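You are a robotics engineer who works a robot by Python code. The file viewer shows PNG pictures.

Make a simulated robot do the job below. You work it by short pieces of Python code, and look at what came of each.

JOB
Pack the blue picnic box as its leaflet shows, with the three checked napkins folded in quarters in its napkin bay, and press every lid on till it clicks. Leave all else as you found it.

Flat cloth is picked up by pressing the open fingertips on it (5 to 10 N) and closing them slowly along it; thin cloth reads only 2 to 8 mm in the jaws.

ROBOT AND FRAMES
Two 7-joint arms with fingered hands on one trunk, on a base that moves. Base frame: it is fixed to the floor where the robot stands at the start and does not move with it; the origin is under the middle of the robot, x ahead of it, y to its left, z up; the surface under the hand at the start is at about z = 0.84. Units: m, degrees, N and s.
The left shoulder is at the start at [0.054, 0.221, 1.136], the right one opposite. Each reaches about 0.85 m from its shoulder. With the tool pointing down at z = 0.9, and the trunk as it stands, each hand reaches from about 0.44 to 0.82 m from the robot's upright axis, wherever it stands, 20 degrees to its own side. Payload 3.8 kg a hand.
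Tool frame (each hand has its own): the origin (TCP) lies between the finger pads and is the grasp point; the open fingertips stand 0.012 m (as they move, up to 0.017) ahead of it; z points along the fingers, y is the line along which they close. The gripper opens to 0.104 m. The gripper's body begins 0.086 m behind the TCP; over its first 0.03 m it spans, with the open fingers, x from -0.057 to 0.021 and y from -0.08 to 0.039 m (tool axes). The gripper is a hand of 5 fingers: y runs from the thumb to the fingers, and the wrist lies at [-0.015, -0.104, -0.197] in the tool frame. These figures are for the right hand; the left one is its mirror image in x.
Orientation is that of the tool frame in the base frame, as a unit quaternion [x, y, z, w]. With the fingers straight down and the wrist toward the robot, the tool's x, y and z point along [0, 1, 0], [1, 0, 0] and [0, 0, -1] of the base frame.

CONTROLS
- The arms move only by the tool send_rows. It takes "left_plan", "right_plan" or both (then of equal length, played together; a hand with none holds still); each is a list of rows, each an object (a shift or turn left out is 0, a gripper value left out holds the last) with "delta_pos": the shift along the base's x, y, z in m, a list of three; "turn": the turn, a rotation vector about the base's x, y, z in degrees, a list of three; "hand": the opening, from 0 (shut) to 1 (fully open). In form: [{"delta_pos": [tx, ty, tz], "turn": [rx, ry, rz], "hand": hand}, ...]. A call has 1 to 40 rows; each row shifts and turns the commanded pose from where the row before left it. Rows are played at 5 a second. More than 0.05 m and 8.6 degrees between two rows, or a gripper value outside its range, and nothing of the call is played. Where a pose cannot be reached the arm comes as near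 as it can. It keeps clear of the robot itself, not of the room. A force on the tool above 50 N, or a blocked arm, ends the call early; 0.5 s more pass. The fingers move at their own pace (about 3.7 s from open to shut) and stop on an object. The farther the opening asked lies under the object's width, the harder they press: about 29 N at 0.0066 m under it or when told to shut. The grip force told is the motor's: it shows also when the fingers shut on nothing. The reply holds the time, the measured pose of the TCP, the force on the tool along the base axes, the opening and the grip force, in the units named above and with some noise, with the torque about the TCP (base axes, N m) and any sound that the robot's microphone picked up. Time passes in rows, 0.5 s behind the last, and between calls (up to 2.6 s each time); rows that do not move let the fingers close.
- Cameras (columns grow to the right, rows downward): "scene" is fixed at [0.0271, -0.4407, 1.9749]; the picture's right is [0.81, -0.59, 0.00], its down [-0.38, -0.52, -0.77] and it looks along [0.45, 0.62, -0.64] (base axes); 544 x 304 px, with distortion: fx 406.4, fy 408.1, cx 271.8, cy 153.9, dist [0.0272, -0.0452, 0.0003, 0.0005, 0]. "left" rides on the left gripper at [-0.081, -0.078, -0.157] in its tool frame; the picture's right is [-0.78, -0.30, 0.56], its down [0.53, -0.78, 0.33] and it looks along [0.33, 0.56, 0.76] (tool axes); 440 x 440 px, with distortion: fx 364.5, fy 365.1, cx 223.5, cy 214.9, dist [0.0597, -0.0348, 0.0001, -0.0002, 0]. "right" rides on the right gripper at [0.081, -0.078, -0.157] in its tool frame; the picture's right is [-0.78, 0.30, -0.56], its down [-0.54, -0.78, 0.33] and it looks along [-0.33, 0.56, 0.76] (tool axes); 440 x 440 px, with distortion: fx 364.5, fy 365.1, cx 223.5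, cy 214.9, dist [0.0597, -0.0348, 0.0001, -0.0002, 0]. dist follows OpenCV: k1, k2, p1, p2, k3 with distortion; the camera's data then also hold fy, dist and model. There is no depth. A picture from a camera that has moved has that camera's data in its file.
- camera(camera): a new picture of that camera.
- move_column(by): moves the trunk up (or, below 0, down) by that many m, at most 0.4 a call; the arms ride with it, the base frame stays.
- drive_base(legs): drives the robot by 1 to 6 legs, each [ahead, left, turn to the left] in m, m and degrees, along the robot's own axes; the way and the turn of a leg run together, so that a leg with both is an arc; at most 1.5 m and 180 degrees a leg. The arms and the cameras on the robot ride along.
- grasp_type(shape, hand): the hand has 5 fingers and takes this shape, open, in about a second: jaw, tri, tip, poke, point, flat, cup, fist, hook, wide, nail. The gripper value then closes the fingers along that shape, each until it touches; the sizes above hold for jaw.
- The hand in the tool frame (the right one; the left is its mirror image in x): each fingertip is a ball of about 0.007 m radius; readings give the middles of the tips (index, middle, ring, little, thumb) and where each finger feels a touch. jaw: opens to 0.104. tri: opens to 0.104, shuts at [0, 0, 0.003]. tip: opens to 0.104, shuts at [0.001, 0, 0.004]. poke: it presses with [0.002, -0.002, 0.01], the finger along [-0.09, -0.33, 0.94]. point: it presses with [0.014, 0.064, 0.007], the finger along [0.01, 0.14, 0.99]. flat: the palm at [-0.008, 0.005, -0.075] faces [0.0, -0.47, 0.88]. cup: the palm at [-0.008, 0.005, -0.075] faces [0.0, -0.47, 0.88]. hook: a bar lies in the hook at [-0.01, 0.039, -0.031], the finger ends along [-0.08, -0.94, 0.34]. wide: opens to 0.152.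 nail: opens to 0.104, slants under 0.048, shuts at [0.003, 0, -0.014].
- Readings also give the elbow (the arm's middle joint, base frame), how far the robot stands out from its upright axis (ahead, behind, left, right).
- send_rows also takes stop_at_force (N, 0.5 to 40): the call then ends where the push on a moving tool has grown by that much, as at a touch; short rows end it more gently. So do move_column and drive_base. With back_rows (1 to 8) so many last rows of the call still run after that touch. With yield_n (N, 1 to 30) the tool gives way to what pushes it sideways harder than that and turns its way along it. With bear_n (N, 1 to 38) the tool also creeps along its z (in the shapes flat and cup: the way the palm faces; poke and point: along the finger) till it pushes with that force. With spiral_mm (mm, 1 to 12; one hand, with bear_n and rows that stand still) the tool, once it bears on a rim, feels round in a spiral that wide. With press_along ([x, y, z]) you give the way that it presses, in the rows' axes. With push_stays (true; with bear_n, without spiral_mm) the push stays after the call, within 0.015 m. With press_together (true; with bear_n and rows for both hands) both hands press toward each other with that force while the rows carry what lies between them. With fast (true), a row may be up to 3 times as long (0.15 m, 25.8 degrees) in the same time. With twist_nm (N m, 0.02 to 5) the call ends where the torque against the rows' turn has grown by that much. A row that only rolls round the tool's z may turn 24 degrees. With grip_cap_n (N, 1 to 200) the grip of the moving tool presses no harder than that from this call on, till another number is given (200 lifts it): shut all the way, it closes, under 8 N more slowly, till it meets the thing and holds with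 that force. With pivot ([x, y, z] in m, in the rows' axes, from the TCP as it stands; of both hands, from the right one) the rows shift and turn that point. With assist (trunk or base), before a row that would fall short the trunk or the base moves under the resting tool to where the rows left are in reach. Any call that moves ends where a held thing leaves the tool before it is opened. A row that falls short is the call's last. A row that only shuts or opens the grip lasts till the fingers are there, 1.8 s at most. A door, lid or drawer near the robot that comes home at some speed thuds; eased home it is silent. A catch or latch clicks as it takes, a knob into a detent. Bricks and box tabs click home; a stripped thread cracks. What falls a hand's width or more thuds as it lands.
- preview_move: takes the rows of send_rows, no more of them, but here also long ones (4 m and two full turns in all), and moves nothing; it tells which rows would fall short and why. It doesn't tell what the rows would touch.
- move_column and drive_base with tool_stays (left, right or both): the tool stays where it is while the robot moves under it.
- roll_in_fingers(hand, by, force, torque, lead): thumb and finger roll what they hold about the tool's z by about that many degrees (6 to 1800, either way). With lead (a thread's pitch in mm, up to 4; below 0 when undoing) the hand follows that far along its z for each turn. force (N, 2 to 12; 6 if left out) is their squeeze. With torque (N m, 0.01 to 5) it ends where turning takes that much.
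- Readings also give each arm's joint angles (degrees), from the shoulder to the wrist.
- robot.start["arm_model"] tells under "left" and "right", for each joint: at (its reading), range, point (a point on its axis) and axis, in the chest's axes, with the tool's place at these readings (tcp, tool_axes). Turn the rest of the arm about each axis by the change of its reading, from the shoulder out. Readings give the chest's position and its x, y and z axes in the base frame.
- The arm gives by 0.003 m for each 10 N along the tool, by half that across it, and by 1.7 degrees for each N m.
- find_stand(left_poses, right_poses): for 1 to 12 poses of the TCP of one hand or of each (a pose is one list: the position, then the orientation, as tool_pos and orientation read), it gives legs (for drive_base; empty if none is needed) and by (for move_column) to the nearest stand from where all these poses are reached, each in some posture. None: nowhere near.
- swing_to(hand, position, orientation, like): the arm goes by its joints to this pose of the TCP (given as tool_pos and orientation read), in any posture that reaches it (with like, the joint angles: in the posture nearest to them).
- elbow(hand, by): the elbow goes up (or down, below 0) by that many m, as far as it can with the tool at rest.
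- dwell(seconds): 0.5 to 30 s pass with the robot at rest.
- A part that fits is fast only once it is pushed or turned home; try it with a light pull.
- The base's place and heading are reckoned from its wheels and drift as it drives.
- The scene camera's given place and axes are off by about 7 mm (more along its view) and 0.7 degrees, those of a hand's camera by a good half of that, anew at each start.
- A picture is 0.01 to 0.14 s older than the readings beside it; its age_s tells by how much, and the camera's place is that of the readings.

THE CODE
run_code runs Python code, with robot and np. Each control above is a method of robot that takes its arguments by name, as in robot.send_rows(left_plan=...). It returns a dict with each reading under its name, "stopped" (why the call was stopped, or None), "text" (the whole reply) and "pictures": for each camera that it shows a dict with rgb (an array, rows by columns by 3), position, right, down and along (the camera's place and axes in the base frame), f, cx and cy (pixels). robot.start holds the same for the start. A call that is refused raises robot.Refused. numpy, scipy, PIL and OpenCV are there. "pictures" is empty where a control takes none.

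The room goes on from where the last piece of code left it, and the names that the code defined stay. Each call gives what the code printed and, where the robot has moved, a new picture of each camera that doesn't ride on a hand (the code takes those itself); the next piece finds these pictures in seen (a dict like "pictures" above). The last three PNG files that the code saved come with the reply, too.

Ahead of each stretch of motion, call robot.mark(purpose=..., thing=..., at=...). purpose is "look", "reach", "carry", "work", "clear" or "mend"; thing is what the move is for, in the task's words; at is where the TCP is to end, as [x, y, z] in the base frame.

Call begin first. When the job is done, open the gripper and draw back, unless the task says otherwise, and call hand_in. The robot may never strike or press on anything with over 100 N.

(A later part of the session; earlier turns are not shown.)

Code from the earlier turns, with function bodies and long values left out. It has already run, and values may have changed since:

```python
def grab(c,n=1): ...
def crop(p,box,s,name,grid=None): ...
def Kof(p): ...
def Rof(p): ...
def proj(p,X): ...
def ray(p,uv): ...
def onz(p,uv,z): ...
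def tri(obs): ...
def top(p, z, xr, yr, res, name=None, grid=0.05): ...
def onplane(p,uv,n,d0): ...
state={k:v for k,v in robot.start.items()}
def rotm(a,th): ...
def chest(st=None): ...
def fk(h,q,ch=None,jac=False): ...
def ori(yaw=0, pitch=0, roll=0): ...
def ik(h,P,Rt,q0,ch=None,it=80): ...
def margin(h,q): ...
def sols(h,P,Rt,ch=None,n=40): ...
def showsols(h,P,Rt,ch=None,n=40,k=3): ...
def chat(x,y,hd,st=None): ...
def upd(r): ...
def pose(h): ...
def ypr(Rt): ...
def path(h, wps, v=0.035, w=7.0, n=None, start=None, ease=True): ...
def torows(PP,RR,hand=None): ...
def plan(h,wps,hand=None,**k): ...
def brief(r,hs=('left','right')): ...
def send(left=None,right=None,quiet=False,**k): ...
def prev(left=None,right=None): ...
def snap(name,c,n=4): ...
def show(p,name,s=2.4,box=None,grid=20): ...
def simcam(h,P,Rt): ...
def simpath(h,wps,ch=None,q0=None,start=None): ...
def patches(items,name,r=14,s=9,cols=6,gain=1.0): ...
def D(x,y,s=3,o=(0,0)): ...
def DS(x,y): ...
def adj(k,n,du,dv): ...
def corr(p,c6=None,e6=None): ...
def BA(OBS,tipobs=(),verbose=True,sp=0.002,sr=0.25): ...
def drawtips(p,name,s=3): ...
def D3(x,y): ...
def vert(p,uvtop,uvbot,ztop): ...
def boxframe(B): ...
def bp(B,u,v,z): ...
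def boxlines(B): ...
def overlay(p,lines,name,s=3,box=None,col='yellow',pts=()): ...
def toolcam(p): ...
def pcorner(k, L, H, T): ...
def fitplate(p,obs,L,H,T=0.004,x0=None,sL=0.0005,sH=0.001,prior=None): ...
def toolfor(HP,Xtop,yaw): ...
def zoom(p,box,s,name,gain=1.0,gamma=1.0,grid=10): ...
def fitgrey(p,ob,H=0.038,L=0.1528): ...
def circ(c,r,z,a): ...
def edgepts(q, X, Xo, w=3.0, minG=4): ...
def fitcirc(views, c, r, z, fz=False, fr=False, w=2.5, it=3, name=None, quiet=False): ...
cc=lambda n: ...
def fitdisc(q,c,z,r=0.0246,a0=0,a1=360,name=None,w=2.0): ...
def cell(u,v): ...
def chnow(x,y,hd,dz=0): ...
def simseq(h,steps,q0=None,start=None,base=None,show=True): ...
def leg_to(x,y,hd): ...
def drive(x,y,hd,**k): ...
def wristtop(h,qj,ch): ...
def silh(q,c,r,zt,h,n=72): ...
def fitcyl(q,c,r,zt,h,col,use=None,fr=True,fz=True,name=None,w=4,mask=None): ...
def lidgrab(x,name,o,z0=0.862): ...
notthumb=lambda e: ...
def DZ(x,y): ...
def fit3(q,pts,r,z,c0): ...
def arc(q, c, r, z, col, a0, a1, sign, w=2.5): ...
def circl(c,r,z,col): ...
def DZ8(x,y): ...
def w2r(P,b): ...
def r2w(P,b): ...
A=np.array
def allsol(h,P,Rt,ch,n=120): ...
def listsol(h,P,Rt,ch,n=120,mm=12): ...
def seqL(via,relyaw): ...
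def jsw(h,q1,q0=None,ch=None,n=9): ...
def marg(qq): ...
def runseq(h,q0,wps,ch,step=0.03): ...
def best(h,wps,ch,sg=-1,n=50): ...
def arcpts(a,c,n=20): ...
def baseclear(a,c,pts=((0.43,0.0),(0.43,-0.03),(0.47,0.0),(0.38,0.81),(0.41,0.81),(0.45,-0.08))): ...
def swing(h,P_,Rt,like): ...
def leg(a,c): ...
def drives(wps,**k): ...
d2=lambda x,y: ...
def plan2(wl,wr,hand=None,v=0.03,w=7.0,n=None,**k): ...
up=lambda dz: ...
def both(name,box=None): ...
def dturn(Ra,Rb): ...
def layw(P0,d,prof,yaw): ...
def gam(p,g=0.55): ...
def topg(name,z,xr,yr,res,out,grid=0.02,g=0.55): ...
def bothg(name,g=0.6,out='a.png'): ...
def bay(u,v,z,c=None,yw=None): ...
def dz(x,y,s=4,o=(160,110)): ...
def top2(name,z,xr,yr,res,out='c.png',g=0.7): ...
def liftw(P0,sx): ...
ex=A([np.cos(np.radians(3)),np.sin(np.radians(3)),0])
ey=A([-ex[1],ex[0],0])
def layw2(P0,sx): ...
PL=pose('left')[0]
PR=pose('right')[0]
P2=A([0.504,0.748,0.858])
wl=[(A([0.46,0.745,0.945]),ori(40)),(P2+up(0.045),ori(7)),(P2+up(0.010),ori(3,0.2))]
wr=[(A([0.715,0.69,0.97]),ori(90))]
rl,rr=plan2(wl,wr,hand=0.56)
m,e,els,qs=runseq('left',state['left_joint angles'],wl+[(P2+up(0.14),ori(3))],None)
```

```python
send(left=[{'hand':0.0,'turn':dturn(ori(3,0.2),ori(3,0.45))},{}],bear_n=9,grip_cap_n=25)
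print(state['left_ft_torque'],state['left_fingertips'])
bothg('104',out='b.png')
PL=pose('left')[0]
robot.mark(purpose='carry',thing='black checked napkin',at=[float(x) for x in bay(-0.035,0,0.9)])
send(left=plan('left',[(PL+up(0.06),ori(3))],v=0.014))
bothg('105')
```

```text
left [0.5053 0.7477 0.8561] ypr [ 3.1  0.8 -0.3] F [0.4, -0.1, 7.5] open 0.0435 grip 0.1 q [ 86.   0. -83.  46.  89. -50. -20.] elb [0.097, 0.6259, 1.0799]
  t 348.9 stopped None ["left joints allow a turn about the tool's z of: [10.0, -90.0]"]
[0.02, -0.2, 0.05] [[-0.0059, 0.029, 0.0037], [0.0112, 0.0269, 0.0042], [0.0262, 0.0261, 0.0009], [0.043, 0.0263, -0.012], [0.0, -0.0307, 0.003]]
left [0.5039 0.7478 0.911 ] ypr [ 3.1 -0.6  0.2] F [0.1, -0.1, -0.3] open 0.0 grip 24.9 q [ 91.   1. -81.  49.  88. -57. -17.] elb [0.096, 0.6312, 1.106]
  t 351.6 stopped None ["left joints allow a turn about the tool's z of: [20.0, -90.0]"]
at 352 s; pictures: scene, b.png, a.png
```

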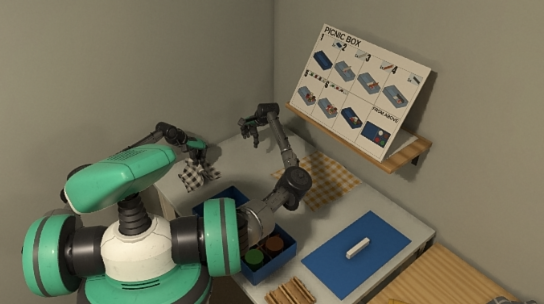

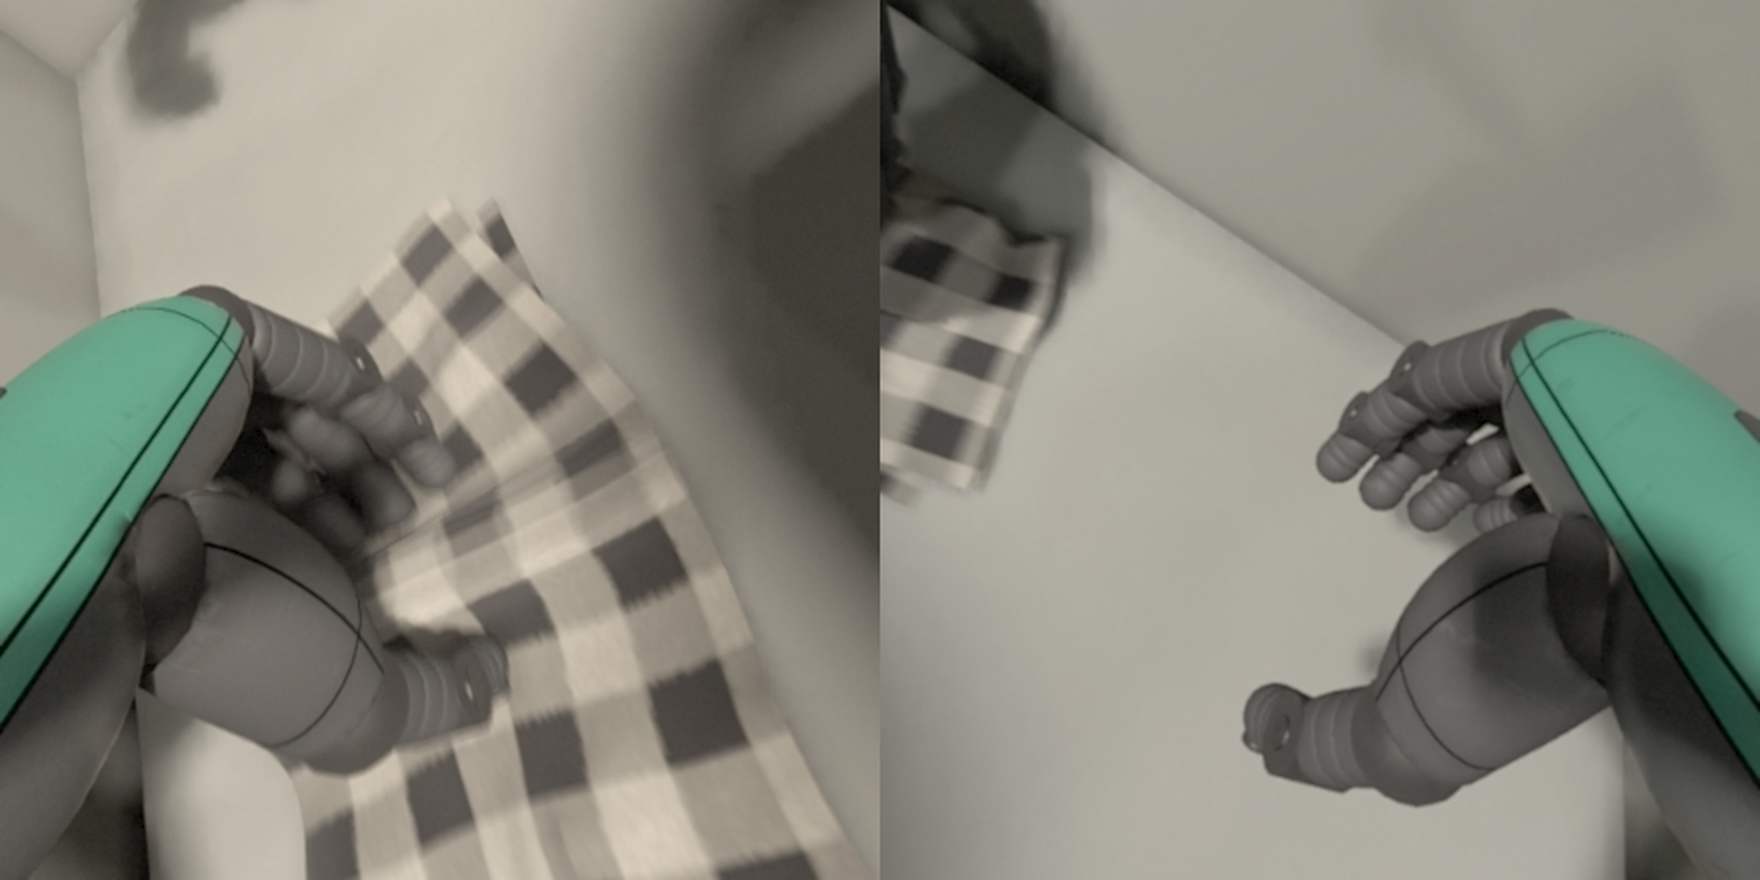

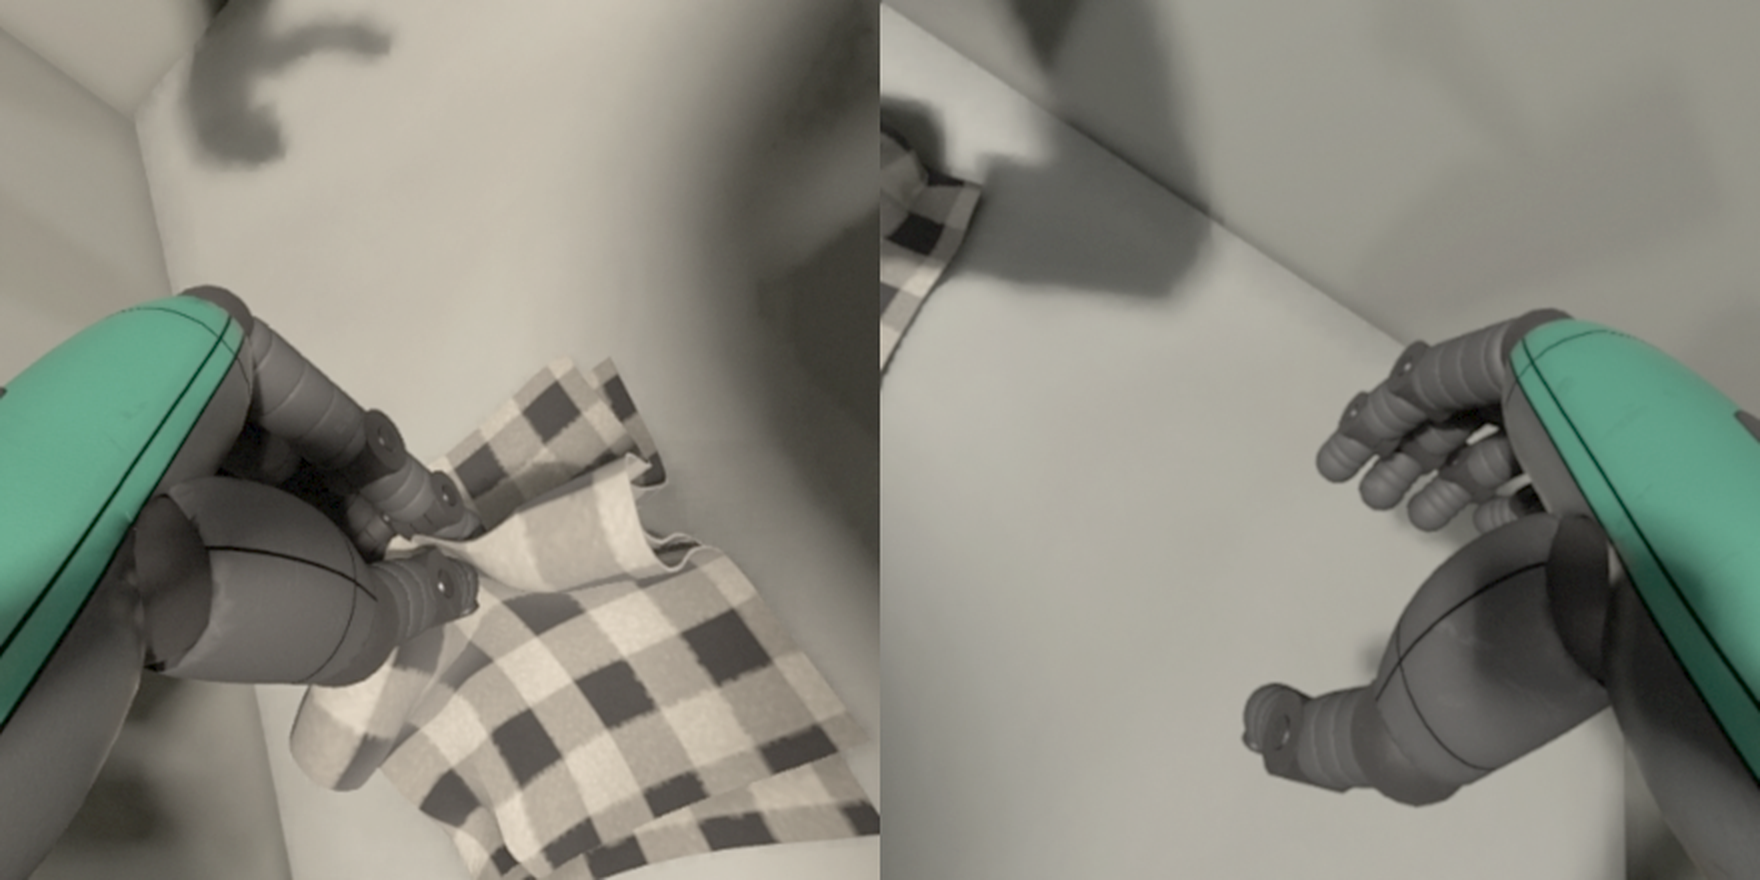

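```python
o=ori(6.5)
rows=plan('left',[(A([0.503,0.742,0.995]),ori(4)),(A([0.497,0.64,1.055]),ori(5))],v=0.018)
prev(left=rows)
send(left=rows+[{}])
print(state['left_fingertips'])
bothg('106')
s=snap('S34','scene',12)
zoom(s,(160,110,260,200),10,'b.png',gain=1.5,grid=20)
```

```text
every row is in reach
left [0.4973 0.6401 1.0556] ypr [ 4.9  0.1 -0.2] F [-0.2, -0.1, 0.1] open 0.0 grip 24.8 q [105.   6. -79.  75.  87. -66.  10.] elb [0.07, 0.644, 1.179]
  t 355.1 stopped None ["left joints allow a turn about the tool's z of: [50.0, -100.0]"]
[[-0.007, 0.0052, 0.0048], [0.013, 0.0014, 0.004], [0.0271, -0.0004, 0.0007], [0.0432, 0.0018, -0.0123], [0.0008, -0.0062, 0.003]]
at 356 s; pictures: scene, a.png, b.png
```

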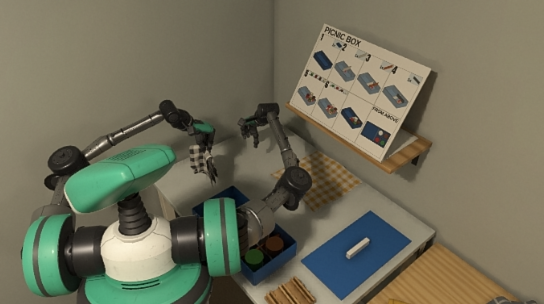

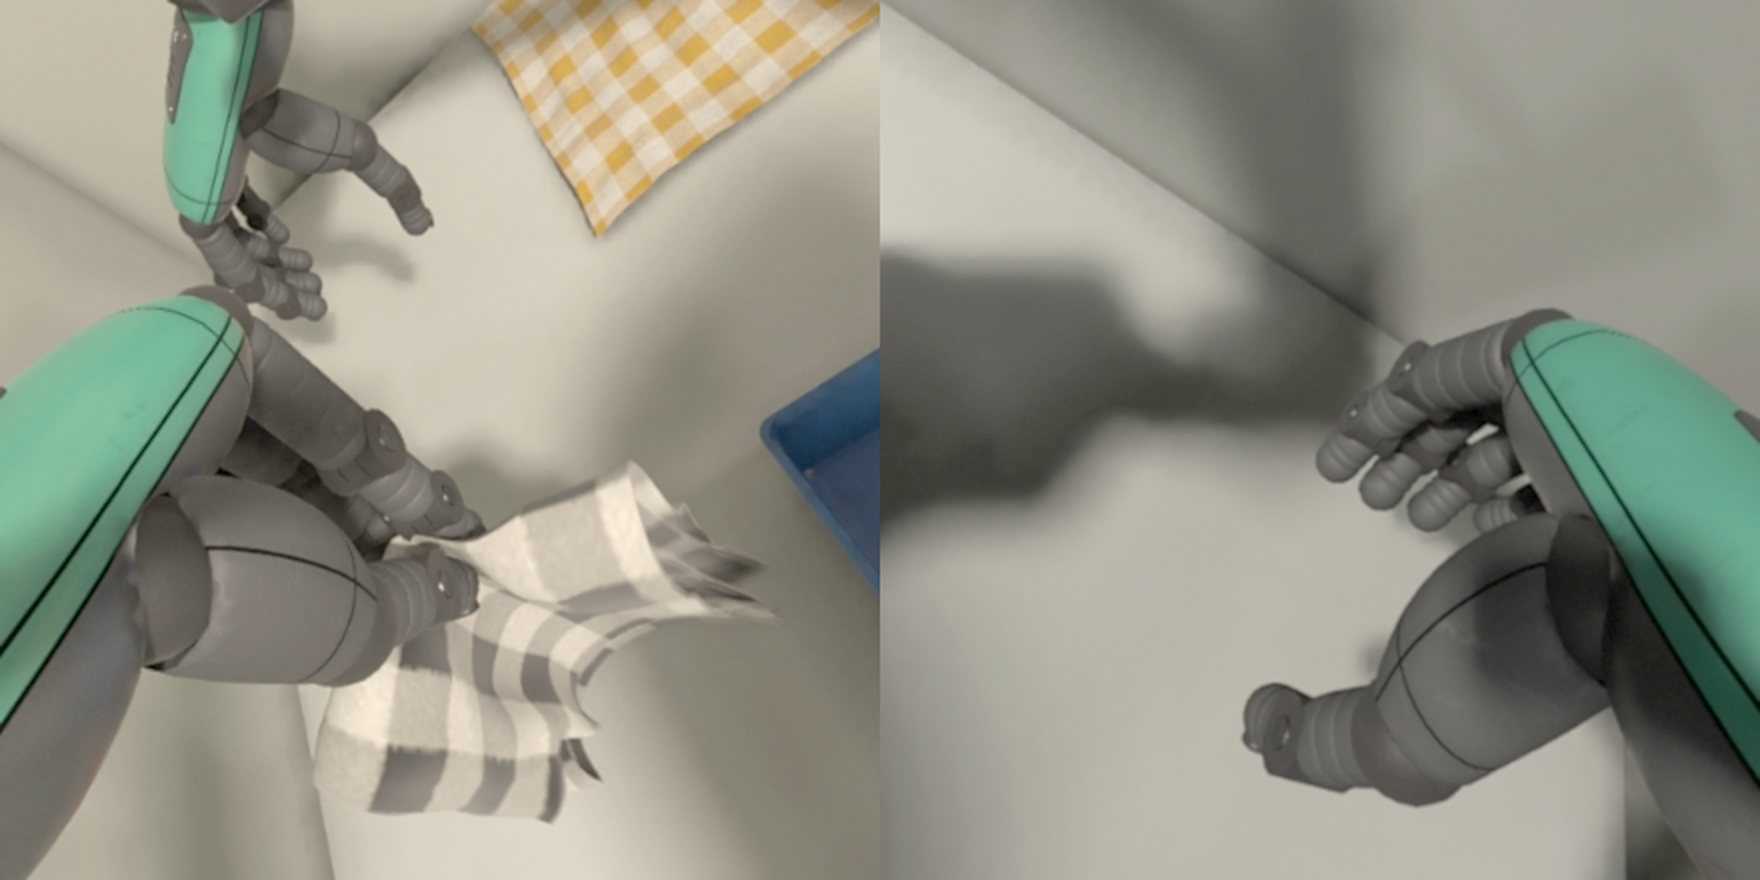

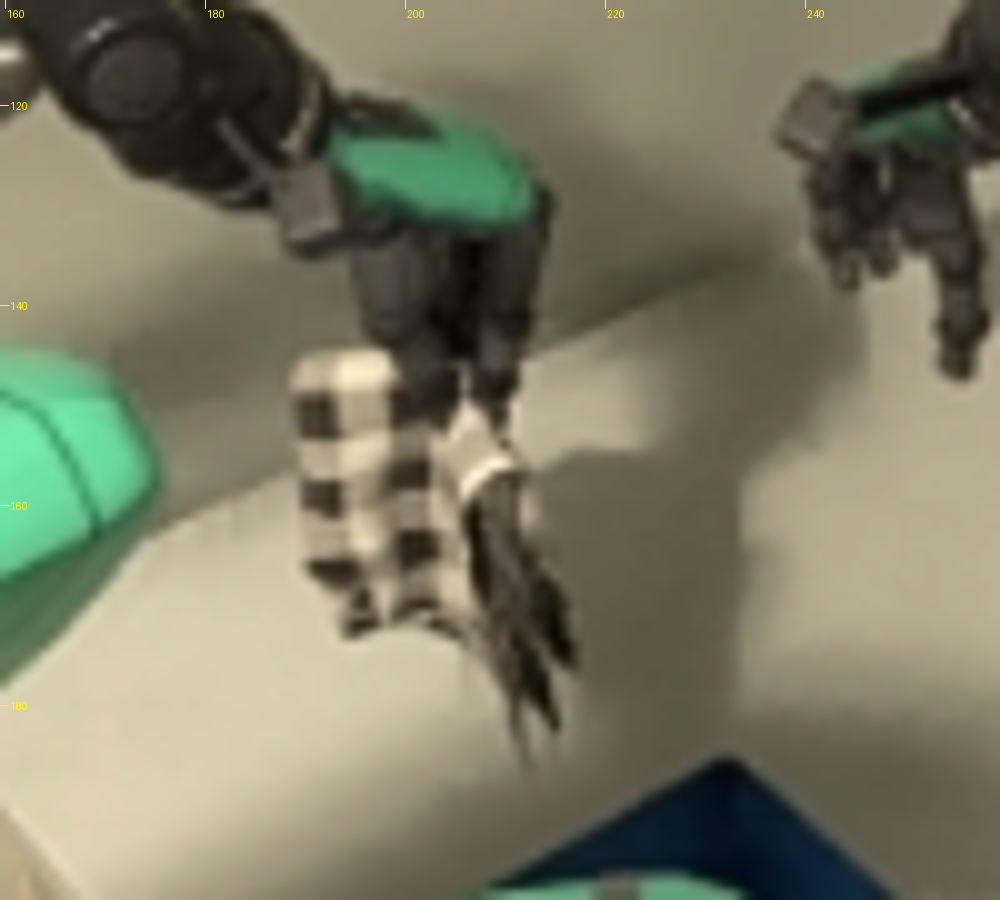

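```python
v0=0.003
W2=[(A([0.503,0.53,1.055]),o),(bay(0.095,v0,1.05),o),(bay(0.118,v0,1.018),o),(bay(0.112,v0,0.985),o),(bay(0.05,v0,0.958),o),(bay(-0.005,v0,0.93),o),(bay(-0.038,v0,0.908),o)]
rows=plan('left',W2,v=0.018)
prev(left=rows)
send(left=rows+[{}])
bothg('107')
```

```text
every row is in reach
left [0.4366 0.457  0.9078] ypr [6.6 0.2 0.2] F [0.2, -0.1, 0.1] open 0.0 grip 25.2 q [102.   8. -98. 113.  59. -59.  59.] elb [0.0662, 0.649, 1.1532]
  t 361.8 stopped None ["left joints allow a turn about the tool's z of: [130.0, -100.0]"]
at 362 s; pictures: scene, a.png
```

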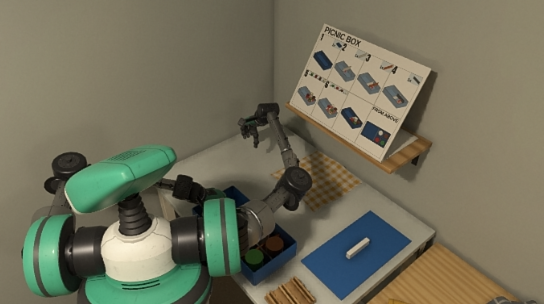

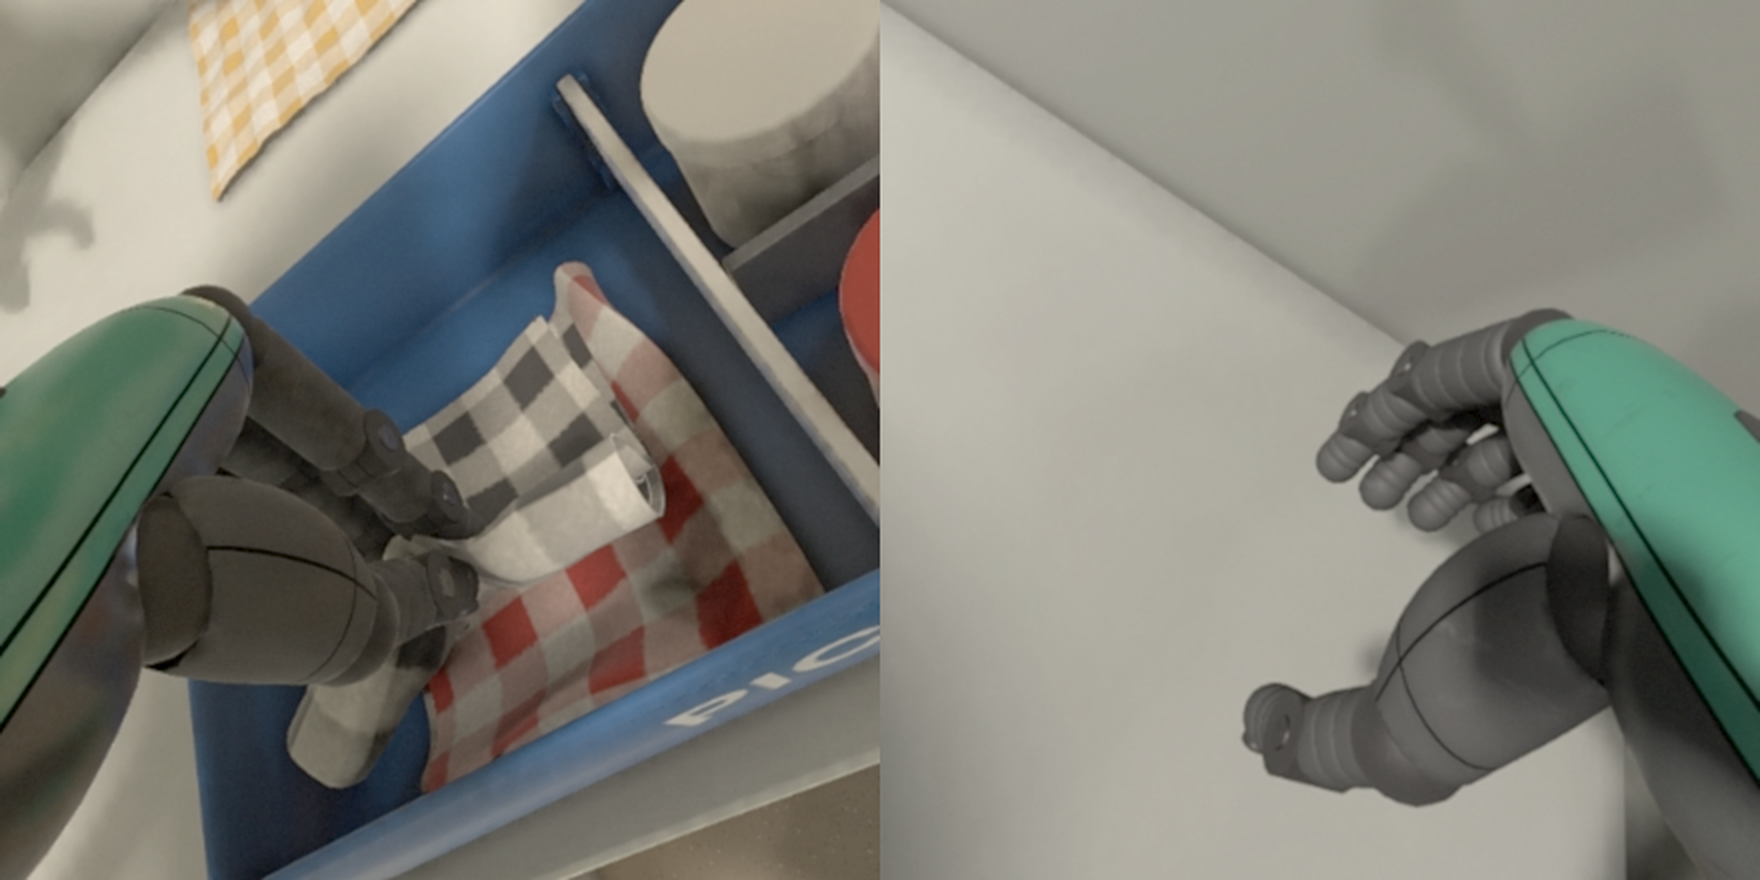

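```python
robot.mark(purpose='clear',thing='black checked napkin',at=[0.44,0.49,0.99])
send(left=[{'delta_pos':[0,0,-0.007]},{'hand':0.3},{}])
bothg('108',out='b.png')
PL=pose('left')[0]
send(left=plan('left',[(PL+up(0.045),o),(bay(-0.03,0.03,0.99),o)],v=0.018)+[{}])
bothg('109')
topg('L109',0.865,(0.36,0.60),(0.34,0.58),0.0003,'c.png')
```

```text
left [0.4366 0.4564 0.9004] ypr [6.6 0.2 0.3] F [0.2, -0.2, 0.2] open 0.0326 grip 0.0 q [102.   8. -99. 113.  58. -59.  59.] elb [0.0669, 0.6491, 1.1491]
  t 363.0 stopped None ['left_mean force: [-0.02, -0.25, 0.22]', 'right_mean force: [0.5, -0.32, -0.82]', "left joints allow a turn about the tool's z of: [130.0, -100.0]"]
left [0.4411 0.4852 0.99  ] ypr [ 6.2 -0.1 -0.2] F [0.0, 0.0, 0.1] open 0.0325 grip 0.0 q [108.  11. -89. 110.  73. -62.  48.] elb [0.0491, 0.6511, 1.1879]
  t 364.9 stopped None ["left joints allow a turn about the tool's z of: [130.0, -110.0]"]
at 365 s; pictures: scene, b.png, a.png, c.png
```

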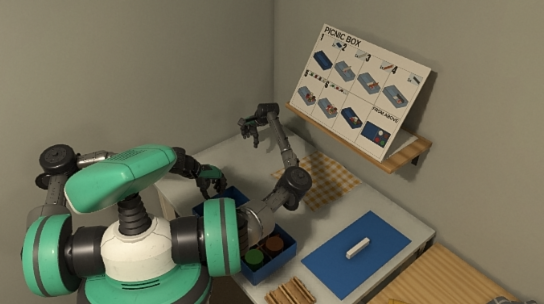

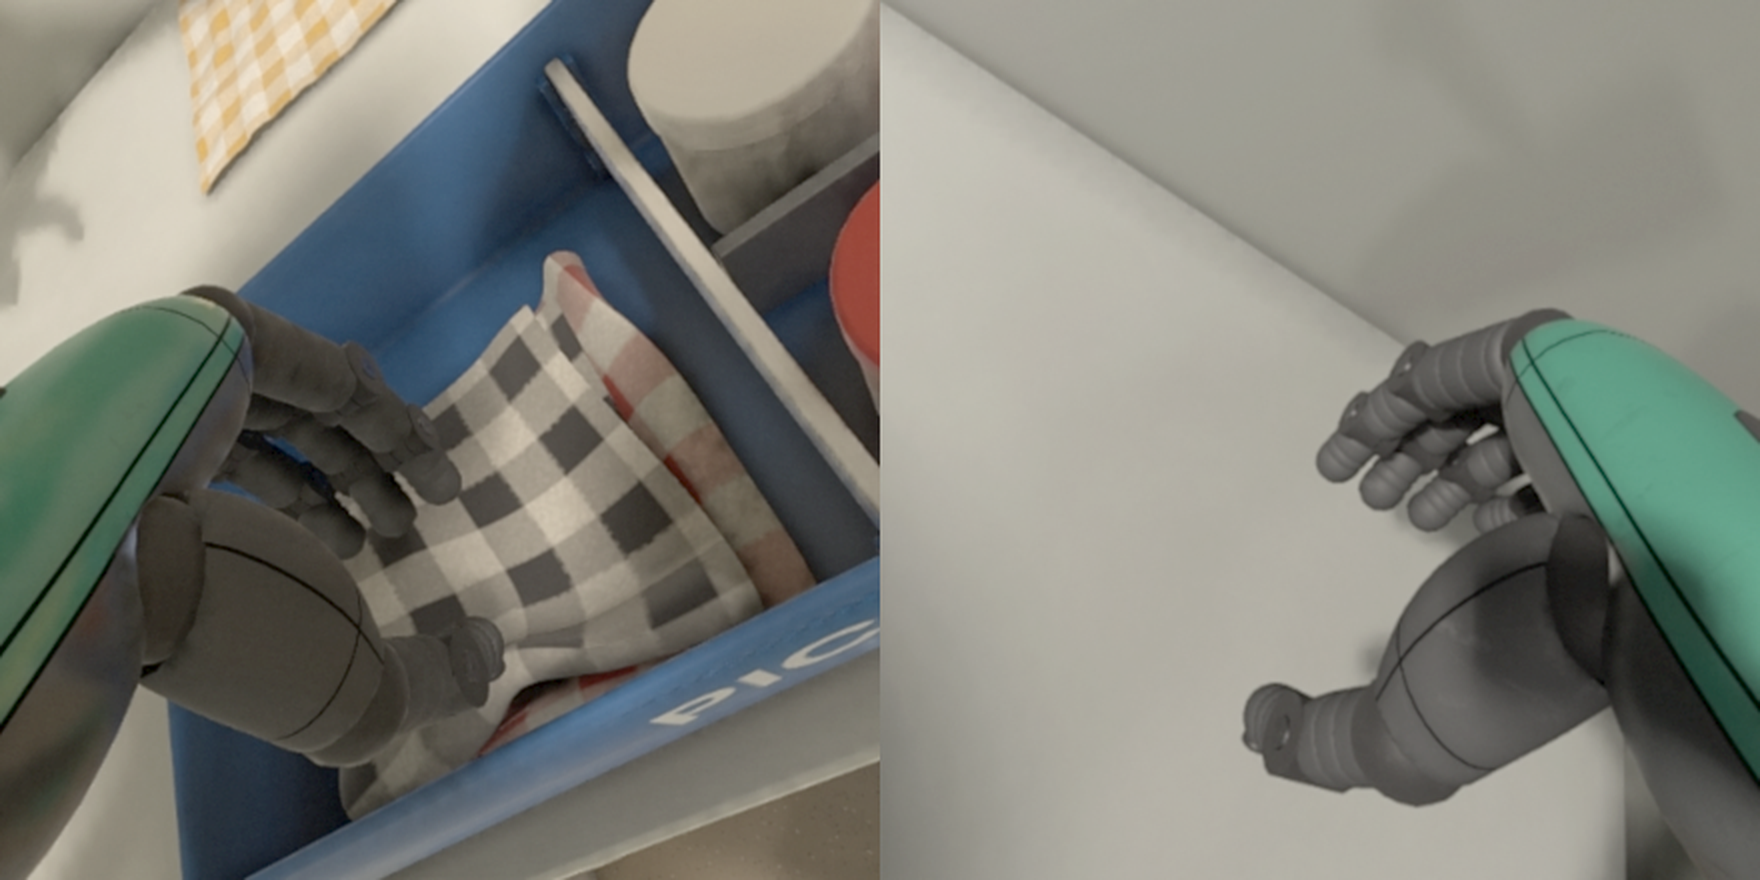

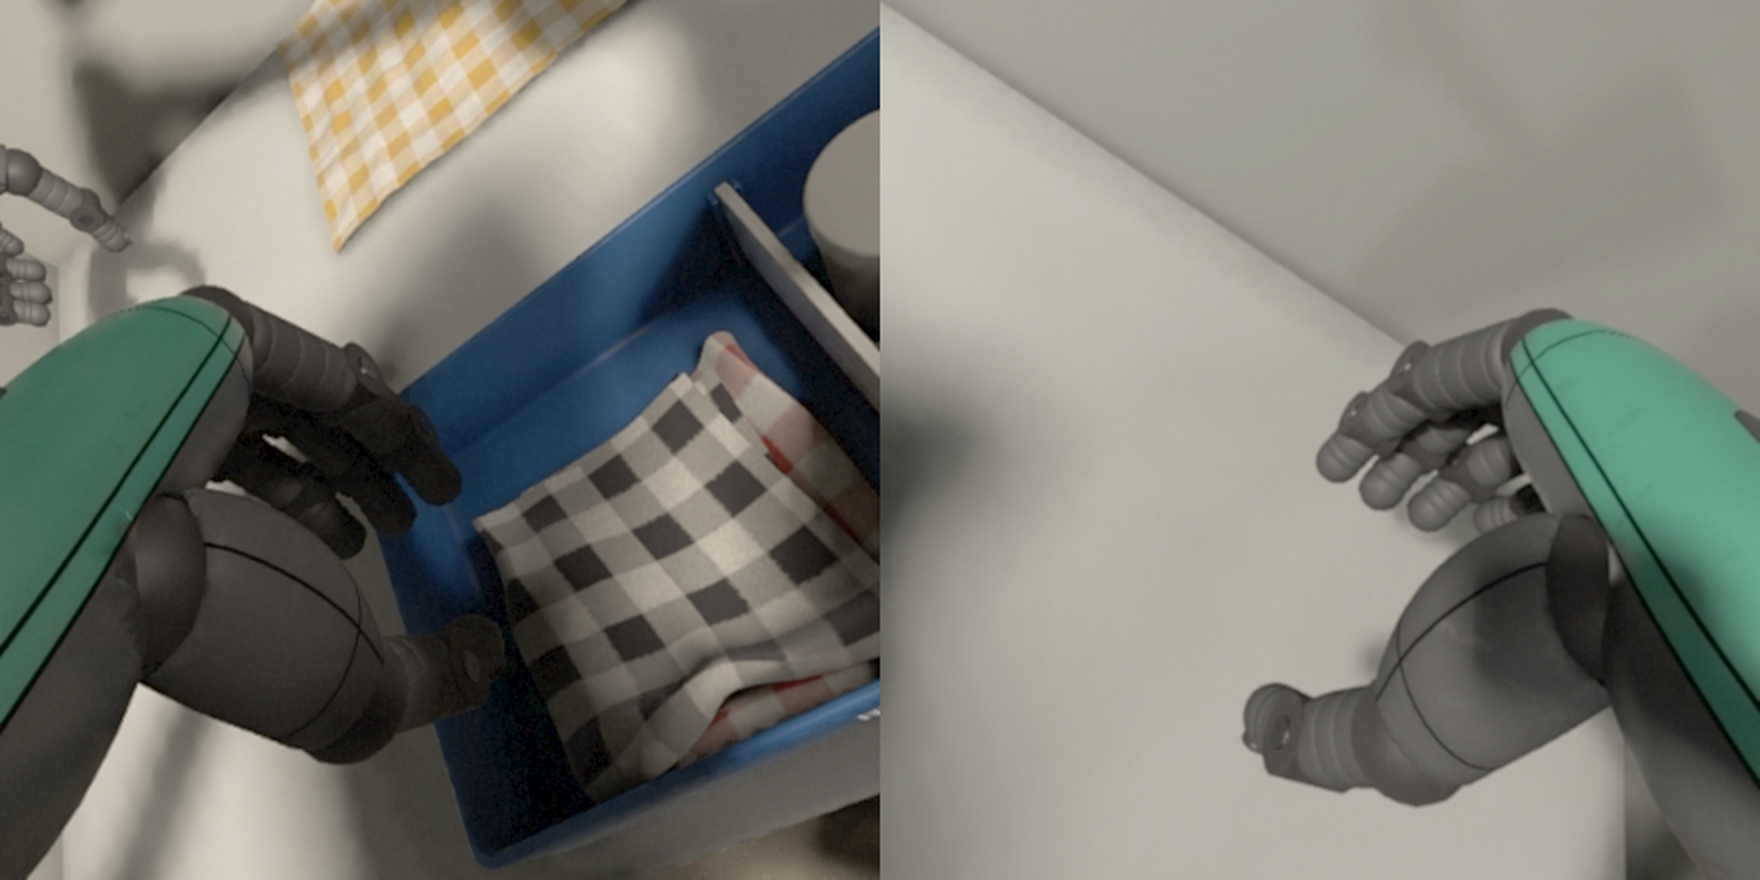

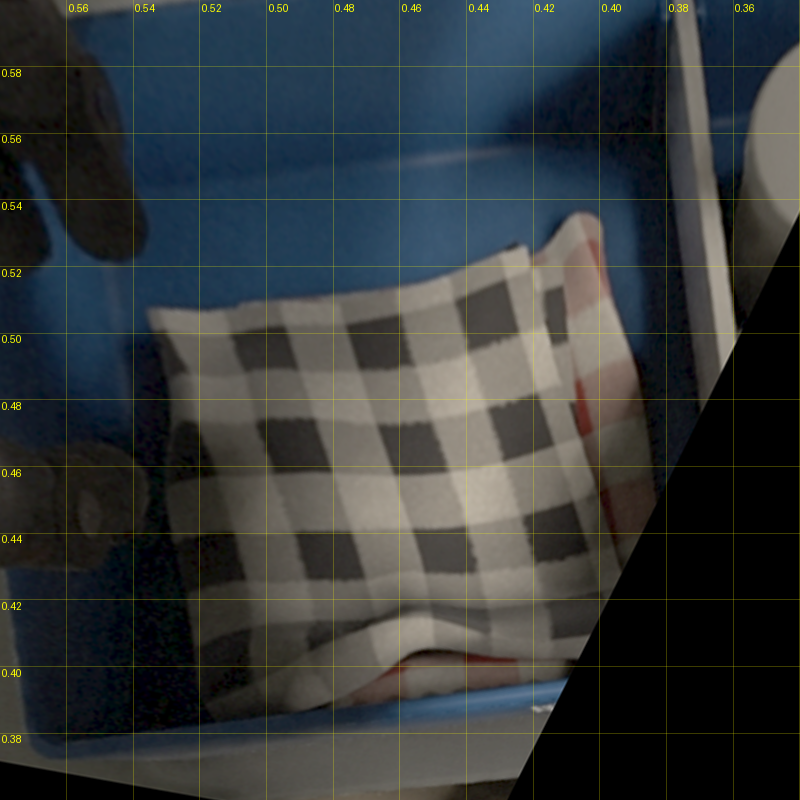

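```python
topg('L109',0.847,(0.70,1.06),(0.30,0.66),0.0004,'a.png',g=0.8)
PY=A([0.8225,0.5335,0.856]); oY=ori(51,1.0)
WRa=[(A([0.745,0.63,0.915]),ori(75,1)),(PY+up(0.03),oY),(PY+up(0.008),oY)]
WRs=[(PY+A([-0.11,0.19,0]),oY),(PY+A([-0.20,0.268,0]),oY),(PY+A([-0.372,0.252,0]),oY)]
m,e,els,qs=runseq('right',state['right_joint angles'],WRa+WRs+[(A([0.45,0.78,0.90]),oY),(A([0.635,0.715,0.965]),ori(95))],None); print(m,e,np.round(qs),els.min(0),els.max(0))
for qq in qs[:4]: print(np.round(fk('right',qq,jac=True)[2][5],3),wristtop('right',qq,None))
```

```text
28.796640357911244 0.0001029549000749761 [[ 70.  63. -56.  81.  75. -58.   3.]
 [ 63.  78. -57.  86.  67. -52.  26.]
 [ 61.  77. -58.  86.  66. -49.  27.]
 [ 73.  43. -62.  68.  46. -61.  40.]
 [ 77.  26. -65.  58.  39. -64.  47.]
 [ 74.  20. -70.  80.  30. -81.  69.]
 [ 77.  21. -68.  84.  33. -86.  67.]
 [ 79.  46. -55.  76.  77. -69.  -8.]] [0.528  0.1394 1.0301] [0.6354 0.3933 1.101 ]
[0.732 0.522 1.11 ] (array([0.7317, 0.5218, 1.1104]), np.float64(1.1415578629574672))
[0.766 0.44  1.081] (array([0.7663, 0.4401, 1.0814]), np.float64(1.1200066086519185))
[0.766 0.44  1.059] (array([0.7663, 0.4401, 1.0594]), np.float64(1.0982237956639433))
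[0.656 0.63  1.051] (array([0.6563, 0.6301, 1.0514]), np.float64(1.0931594739046964))
at 365 s; pictures: a.png
```

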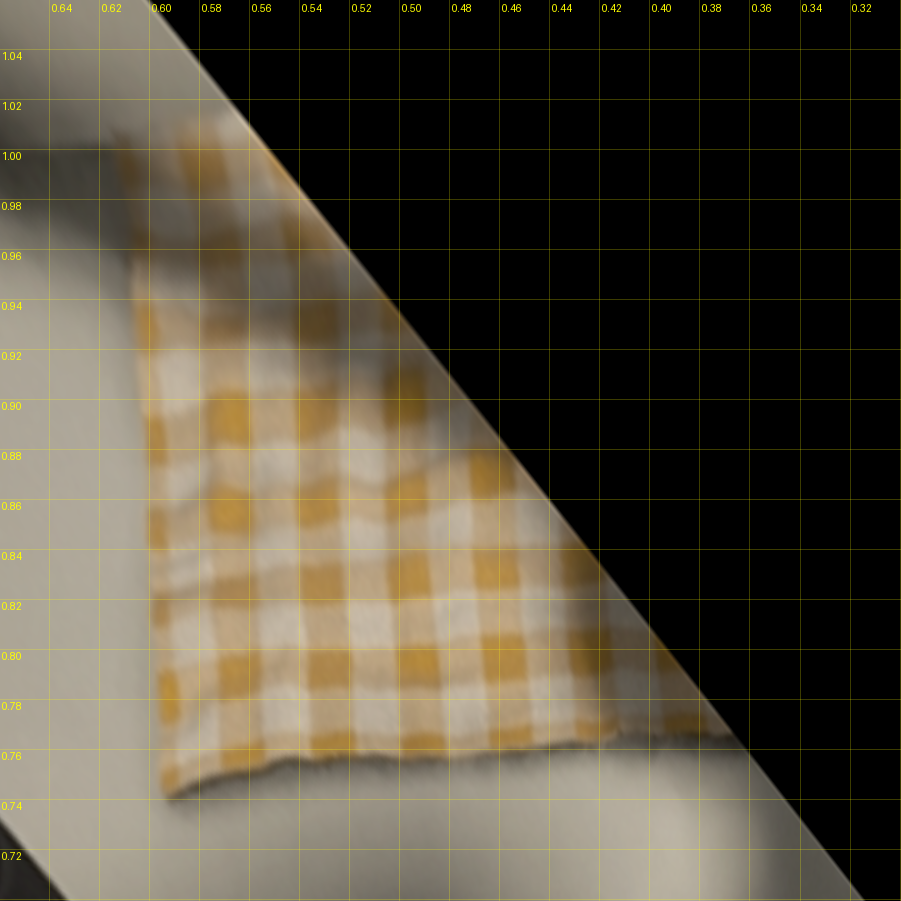

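```python
robot.mark(purpose='reach',thing='yellow checked napkin',at=list(map(float,PY)))
WLw=[(A([0.35,0.60,1.01]),ori(45)),(A([0.235,0.69,0.99]),ori(85))]
m,e,els,qs=runseq('left',state['left_joint angles'],WLw,None); print(m,e,np.round(qs),els[:,1].max())
rl=plan('left',WLw,hand=0.5,v=0.028)
rr=plan('right',WRa,hand=0.97,n=len(rl))
prev(left=rl,right=rr)
send(left=rl,right=rr)
send(right=[{'delta_pos':[0,0,-0.005]}]+[{}]*4,bear_n=6)
print(state['right_ft_torque'])
bothg('110')
```

```text
18.39289439310234 1.148191235990716e-05 [[114.  28. -91. 121.  68. -79.  77.]
 [114.  42. -97. 126.  66. -95. 103.]] 0.665474856118893
every row is in reach
left [0.2346 0.6893 0.9904] ypr [85.1 -0.   0.2] F [-0.1, -0.3, 0.3] open 0.0513 grip 0.0 q [115.  42. -97. 126.  66. -95. 103.] elb [-0.109, 0.6611, 1.2019]
right [0.8225 0.5334 0.8634] ypr [50.8  0.8  0.3] F [0.3, -0.1, -0.7] open 0.0966 grip 0.0 q [ 59.  76. -56.  85.  66. -50.  27.] elb [0.632, 0.141, 1.0931]
  t 368.3 stopped None ["left joints allow a turn about the tool's z of: [250.0, -110.0]", "right joints allow a turn about the tool's z of: [120.0, -80.0]"]
right [0.8228 0.5337 0.8539] ypr [50.8  1.2  0.3] F [0.4, -0.6, 5.6] open 0.0964 grip 0.0 q [ 58.  76. -56.  85.  65. -48.  27.] elb [0.632, 0.142, 1.0907]
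  t 369.6 stopped None ['left_mean force: [0.1, -0.1, 0.12]', 'right_mean force: [0.26, -0.51, 3.23]', "right joints allow a turn about the tool's z of: [120.0, -70.0]"]
[0.09, -0.02, 0.02]
at 370 s; pictures: scene, a.png
```

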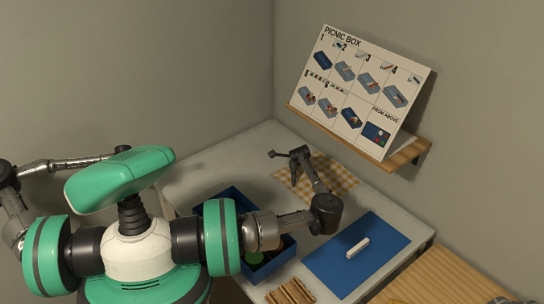

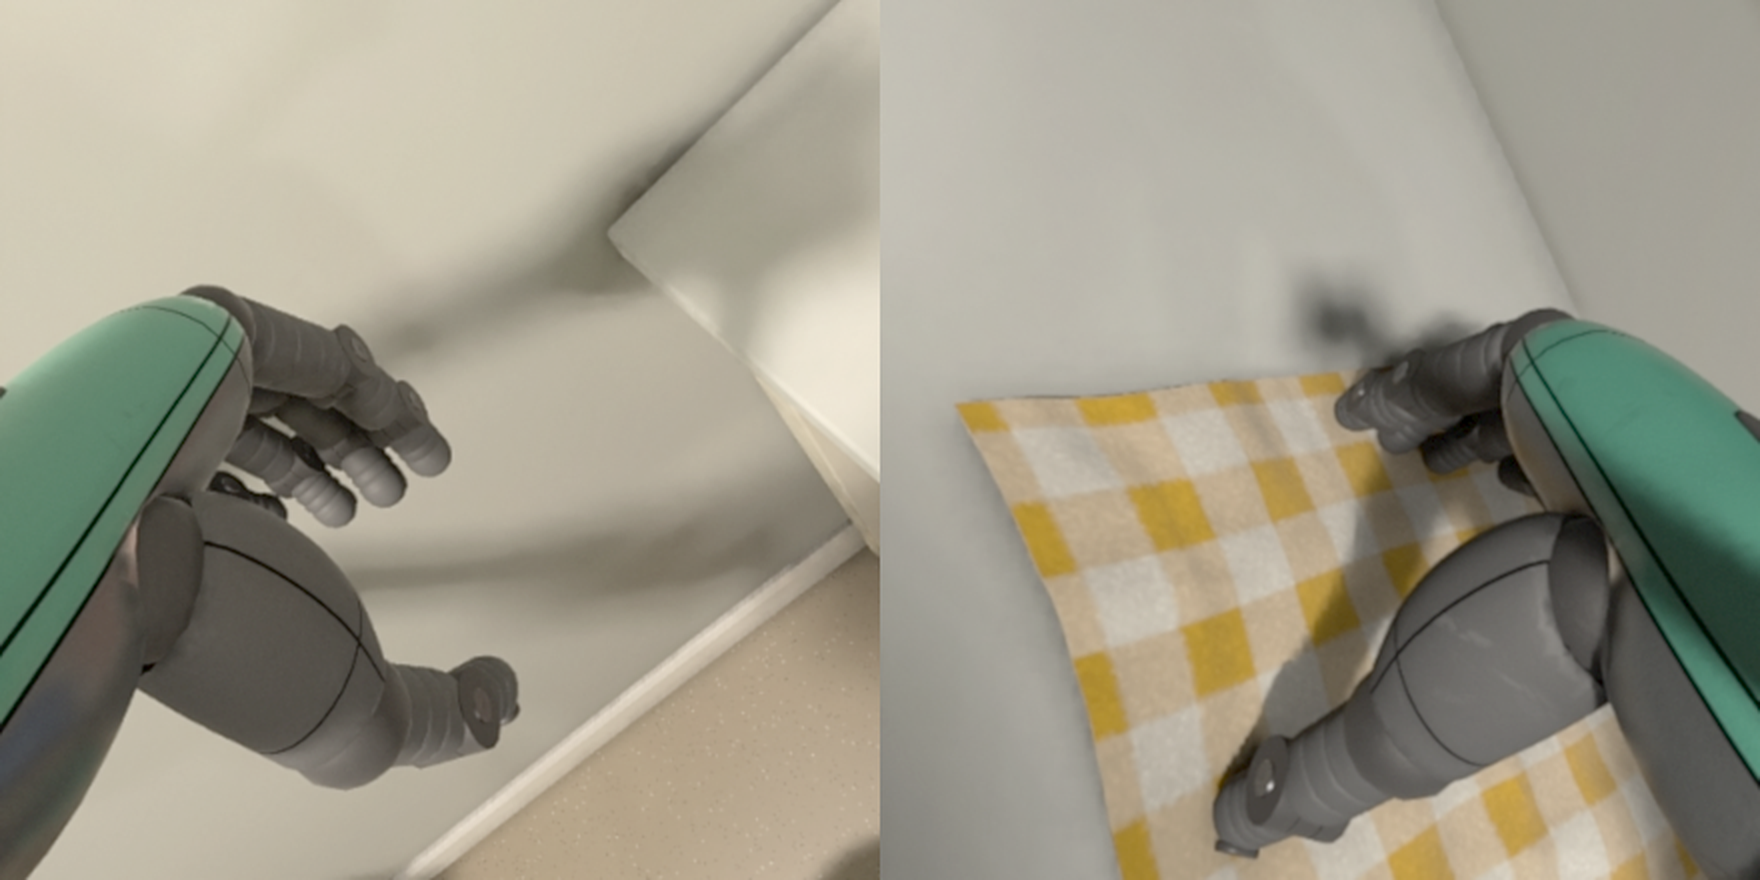

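```python
PR,RR=pose('right')
W=[(PR+A([-0.11,0.19,0]),RR),(PR+A([-0.20,0.266,0]),RR),(PR+A([-0.368,0.25,0]),RR)]
rows=plan('right',W,v=0.02)
print(len(rows)); prev(right=rows)
robot.mark(purpose='carry',thing='yellow checked napkin',at=[float(x) for x in W[-1][0]])
send(right=rows,bear_n=6)
print(state['right_ft_torque'])
bothg('111')
s=snap('S35','scene',8)
zoom(s,(140,100,300,240),7,'b.png',gain=1.3,grid=20)
```

```text
28
every row is in reach
right [0.4544 0.7843 0.8533] ypr [50.7  1.4  0.4] F [1.8, 0.1, 5.7] open 0.0908 grip 0.0 q [ 69.  19. -64.  80.  25. -82.  65.] elb [0.5201, 0.3861, 1.0101]
  t 375.7 stopped None ["right joints allow a turn about the tool's z of: [70.0, -110.0]"]
[0.07, 0.03, 0.04]
at 378 s; pictures: scene, a.png, b.png
```

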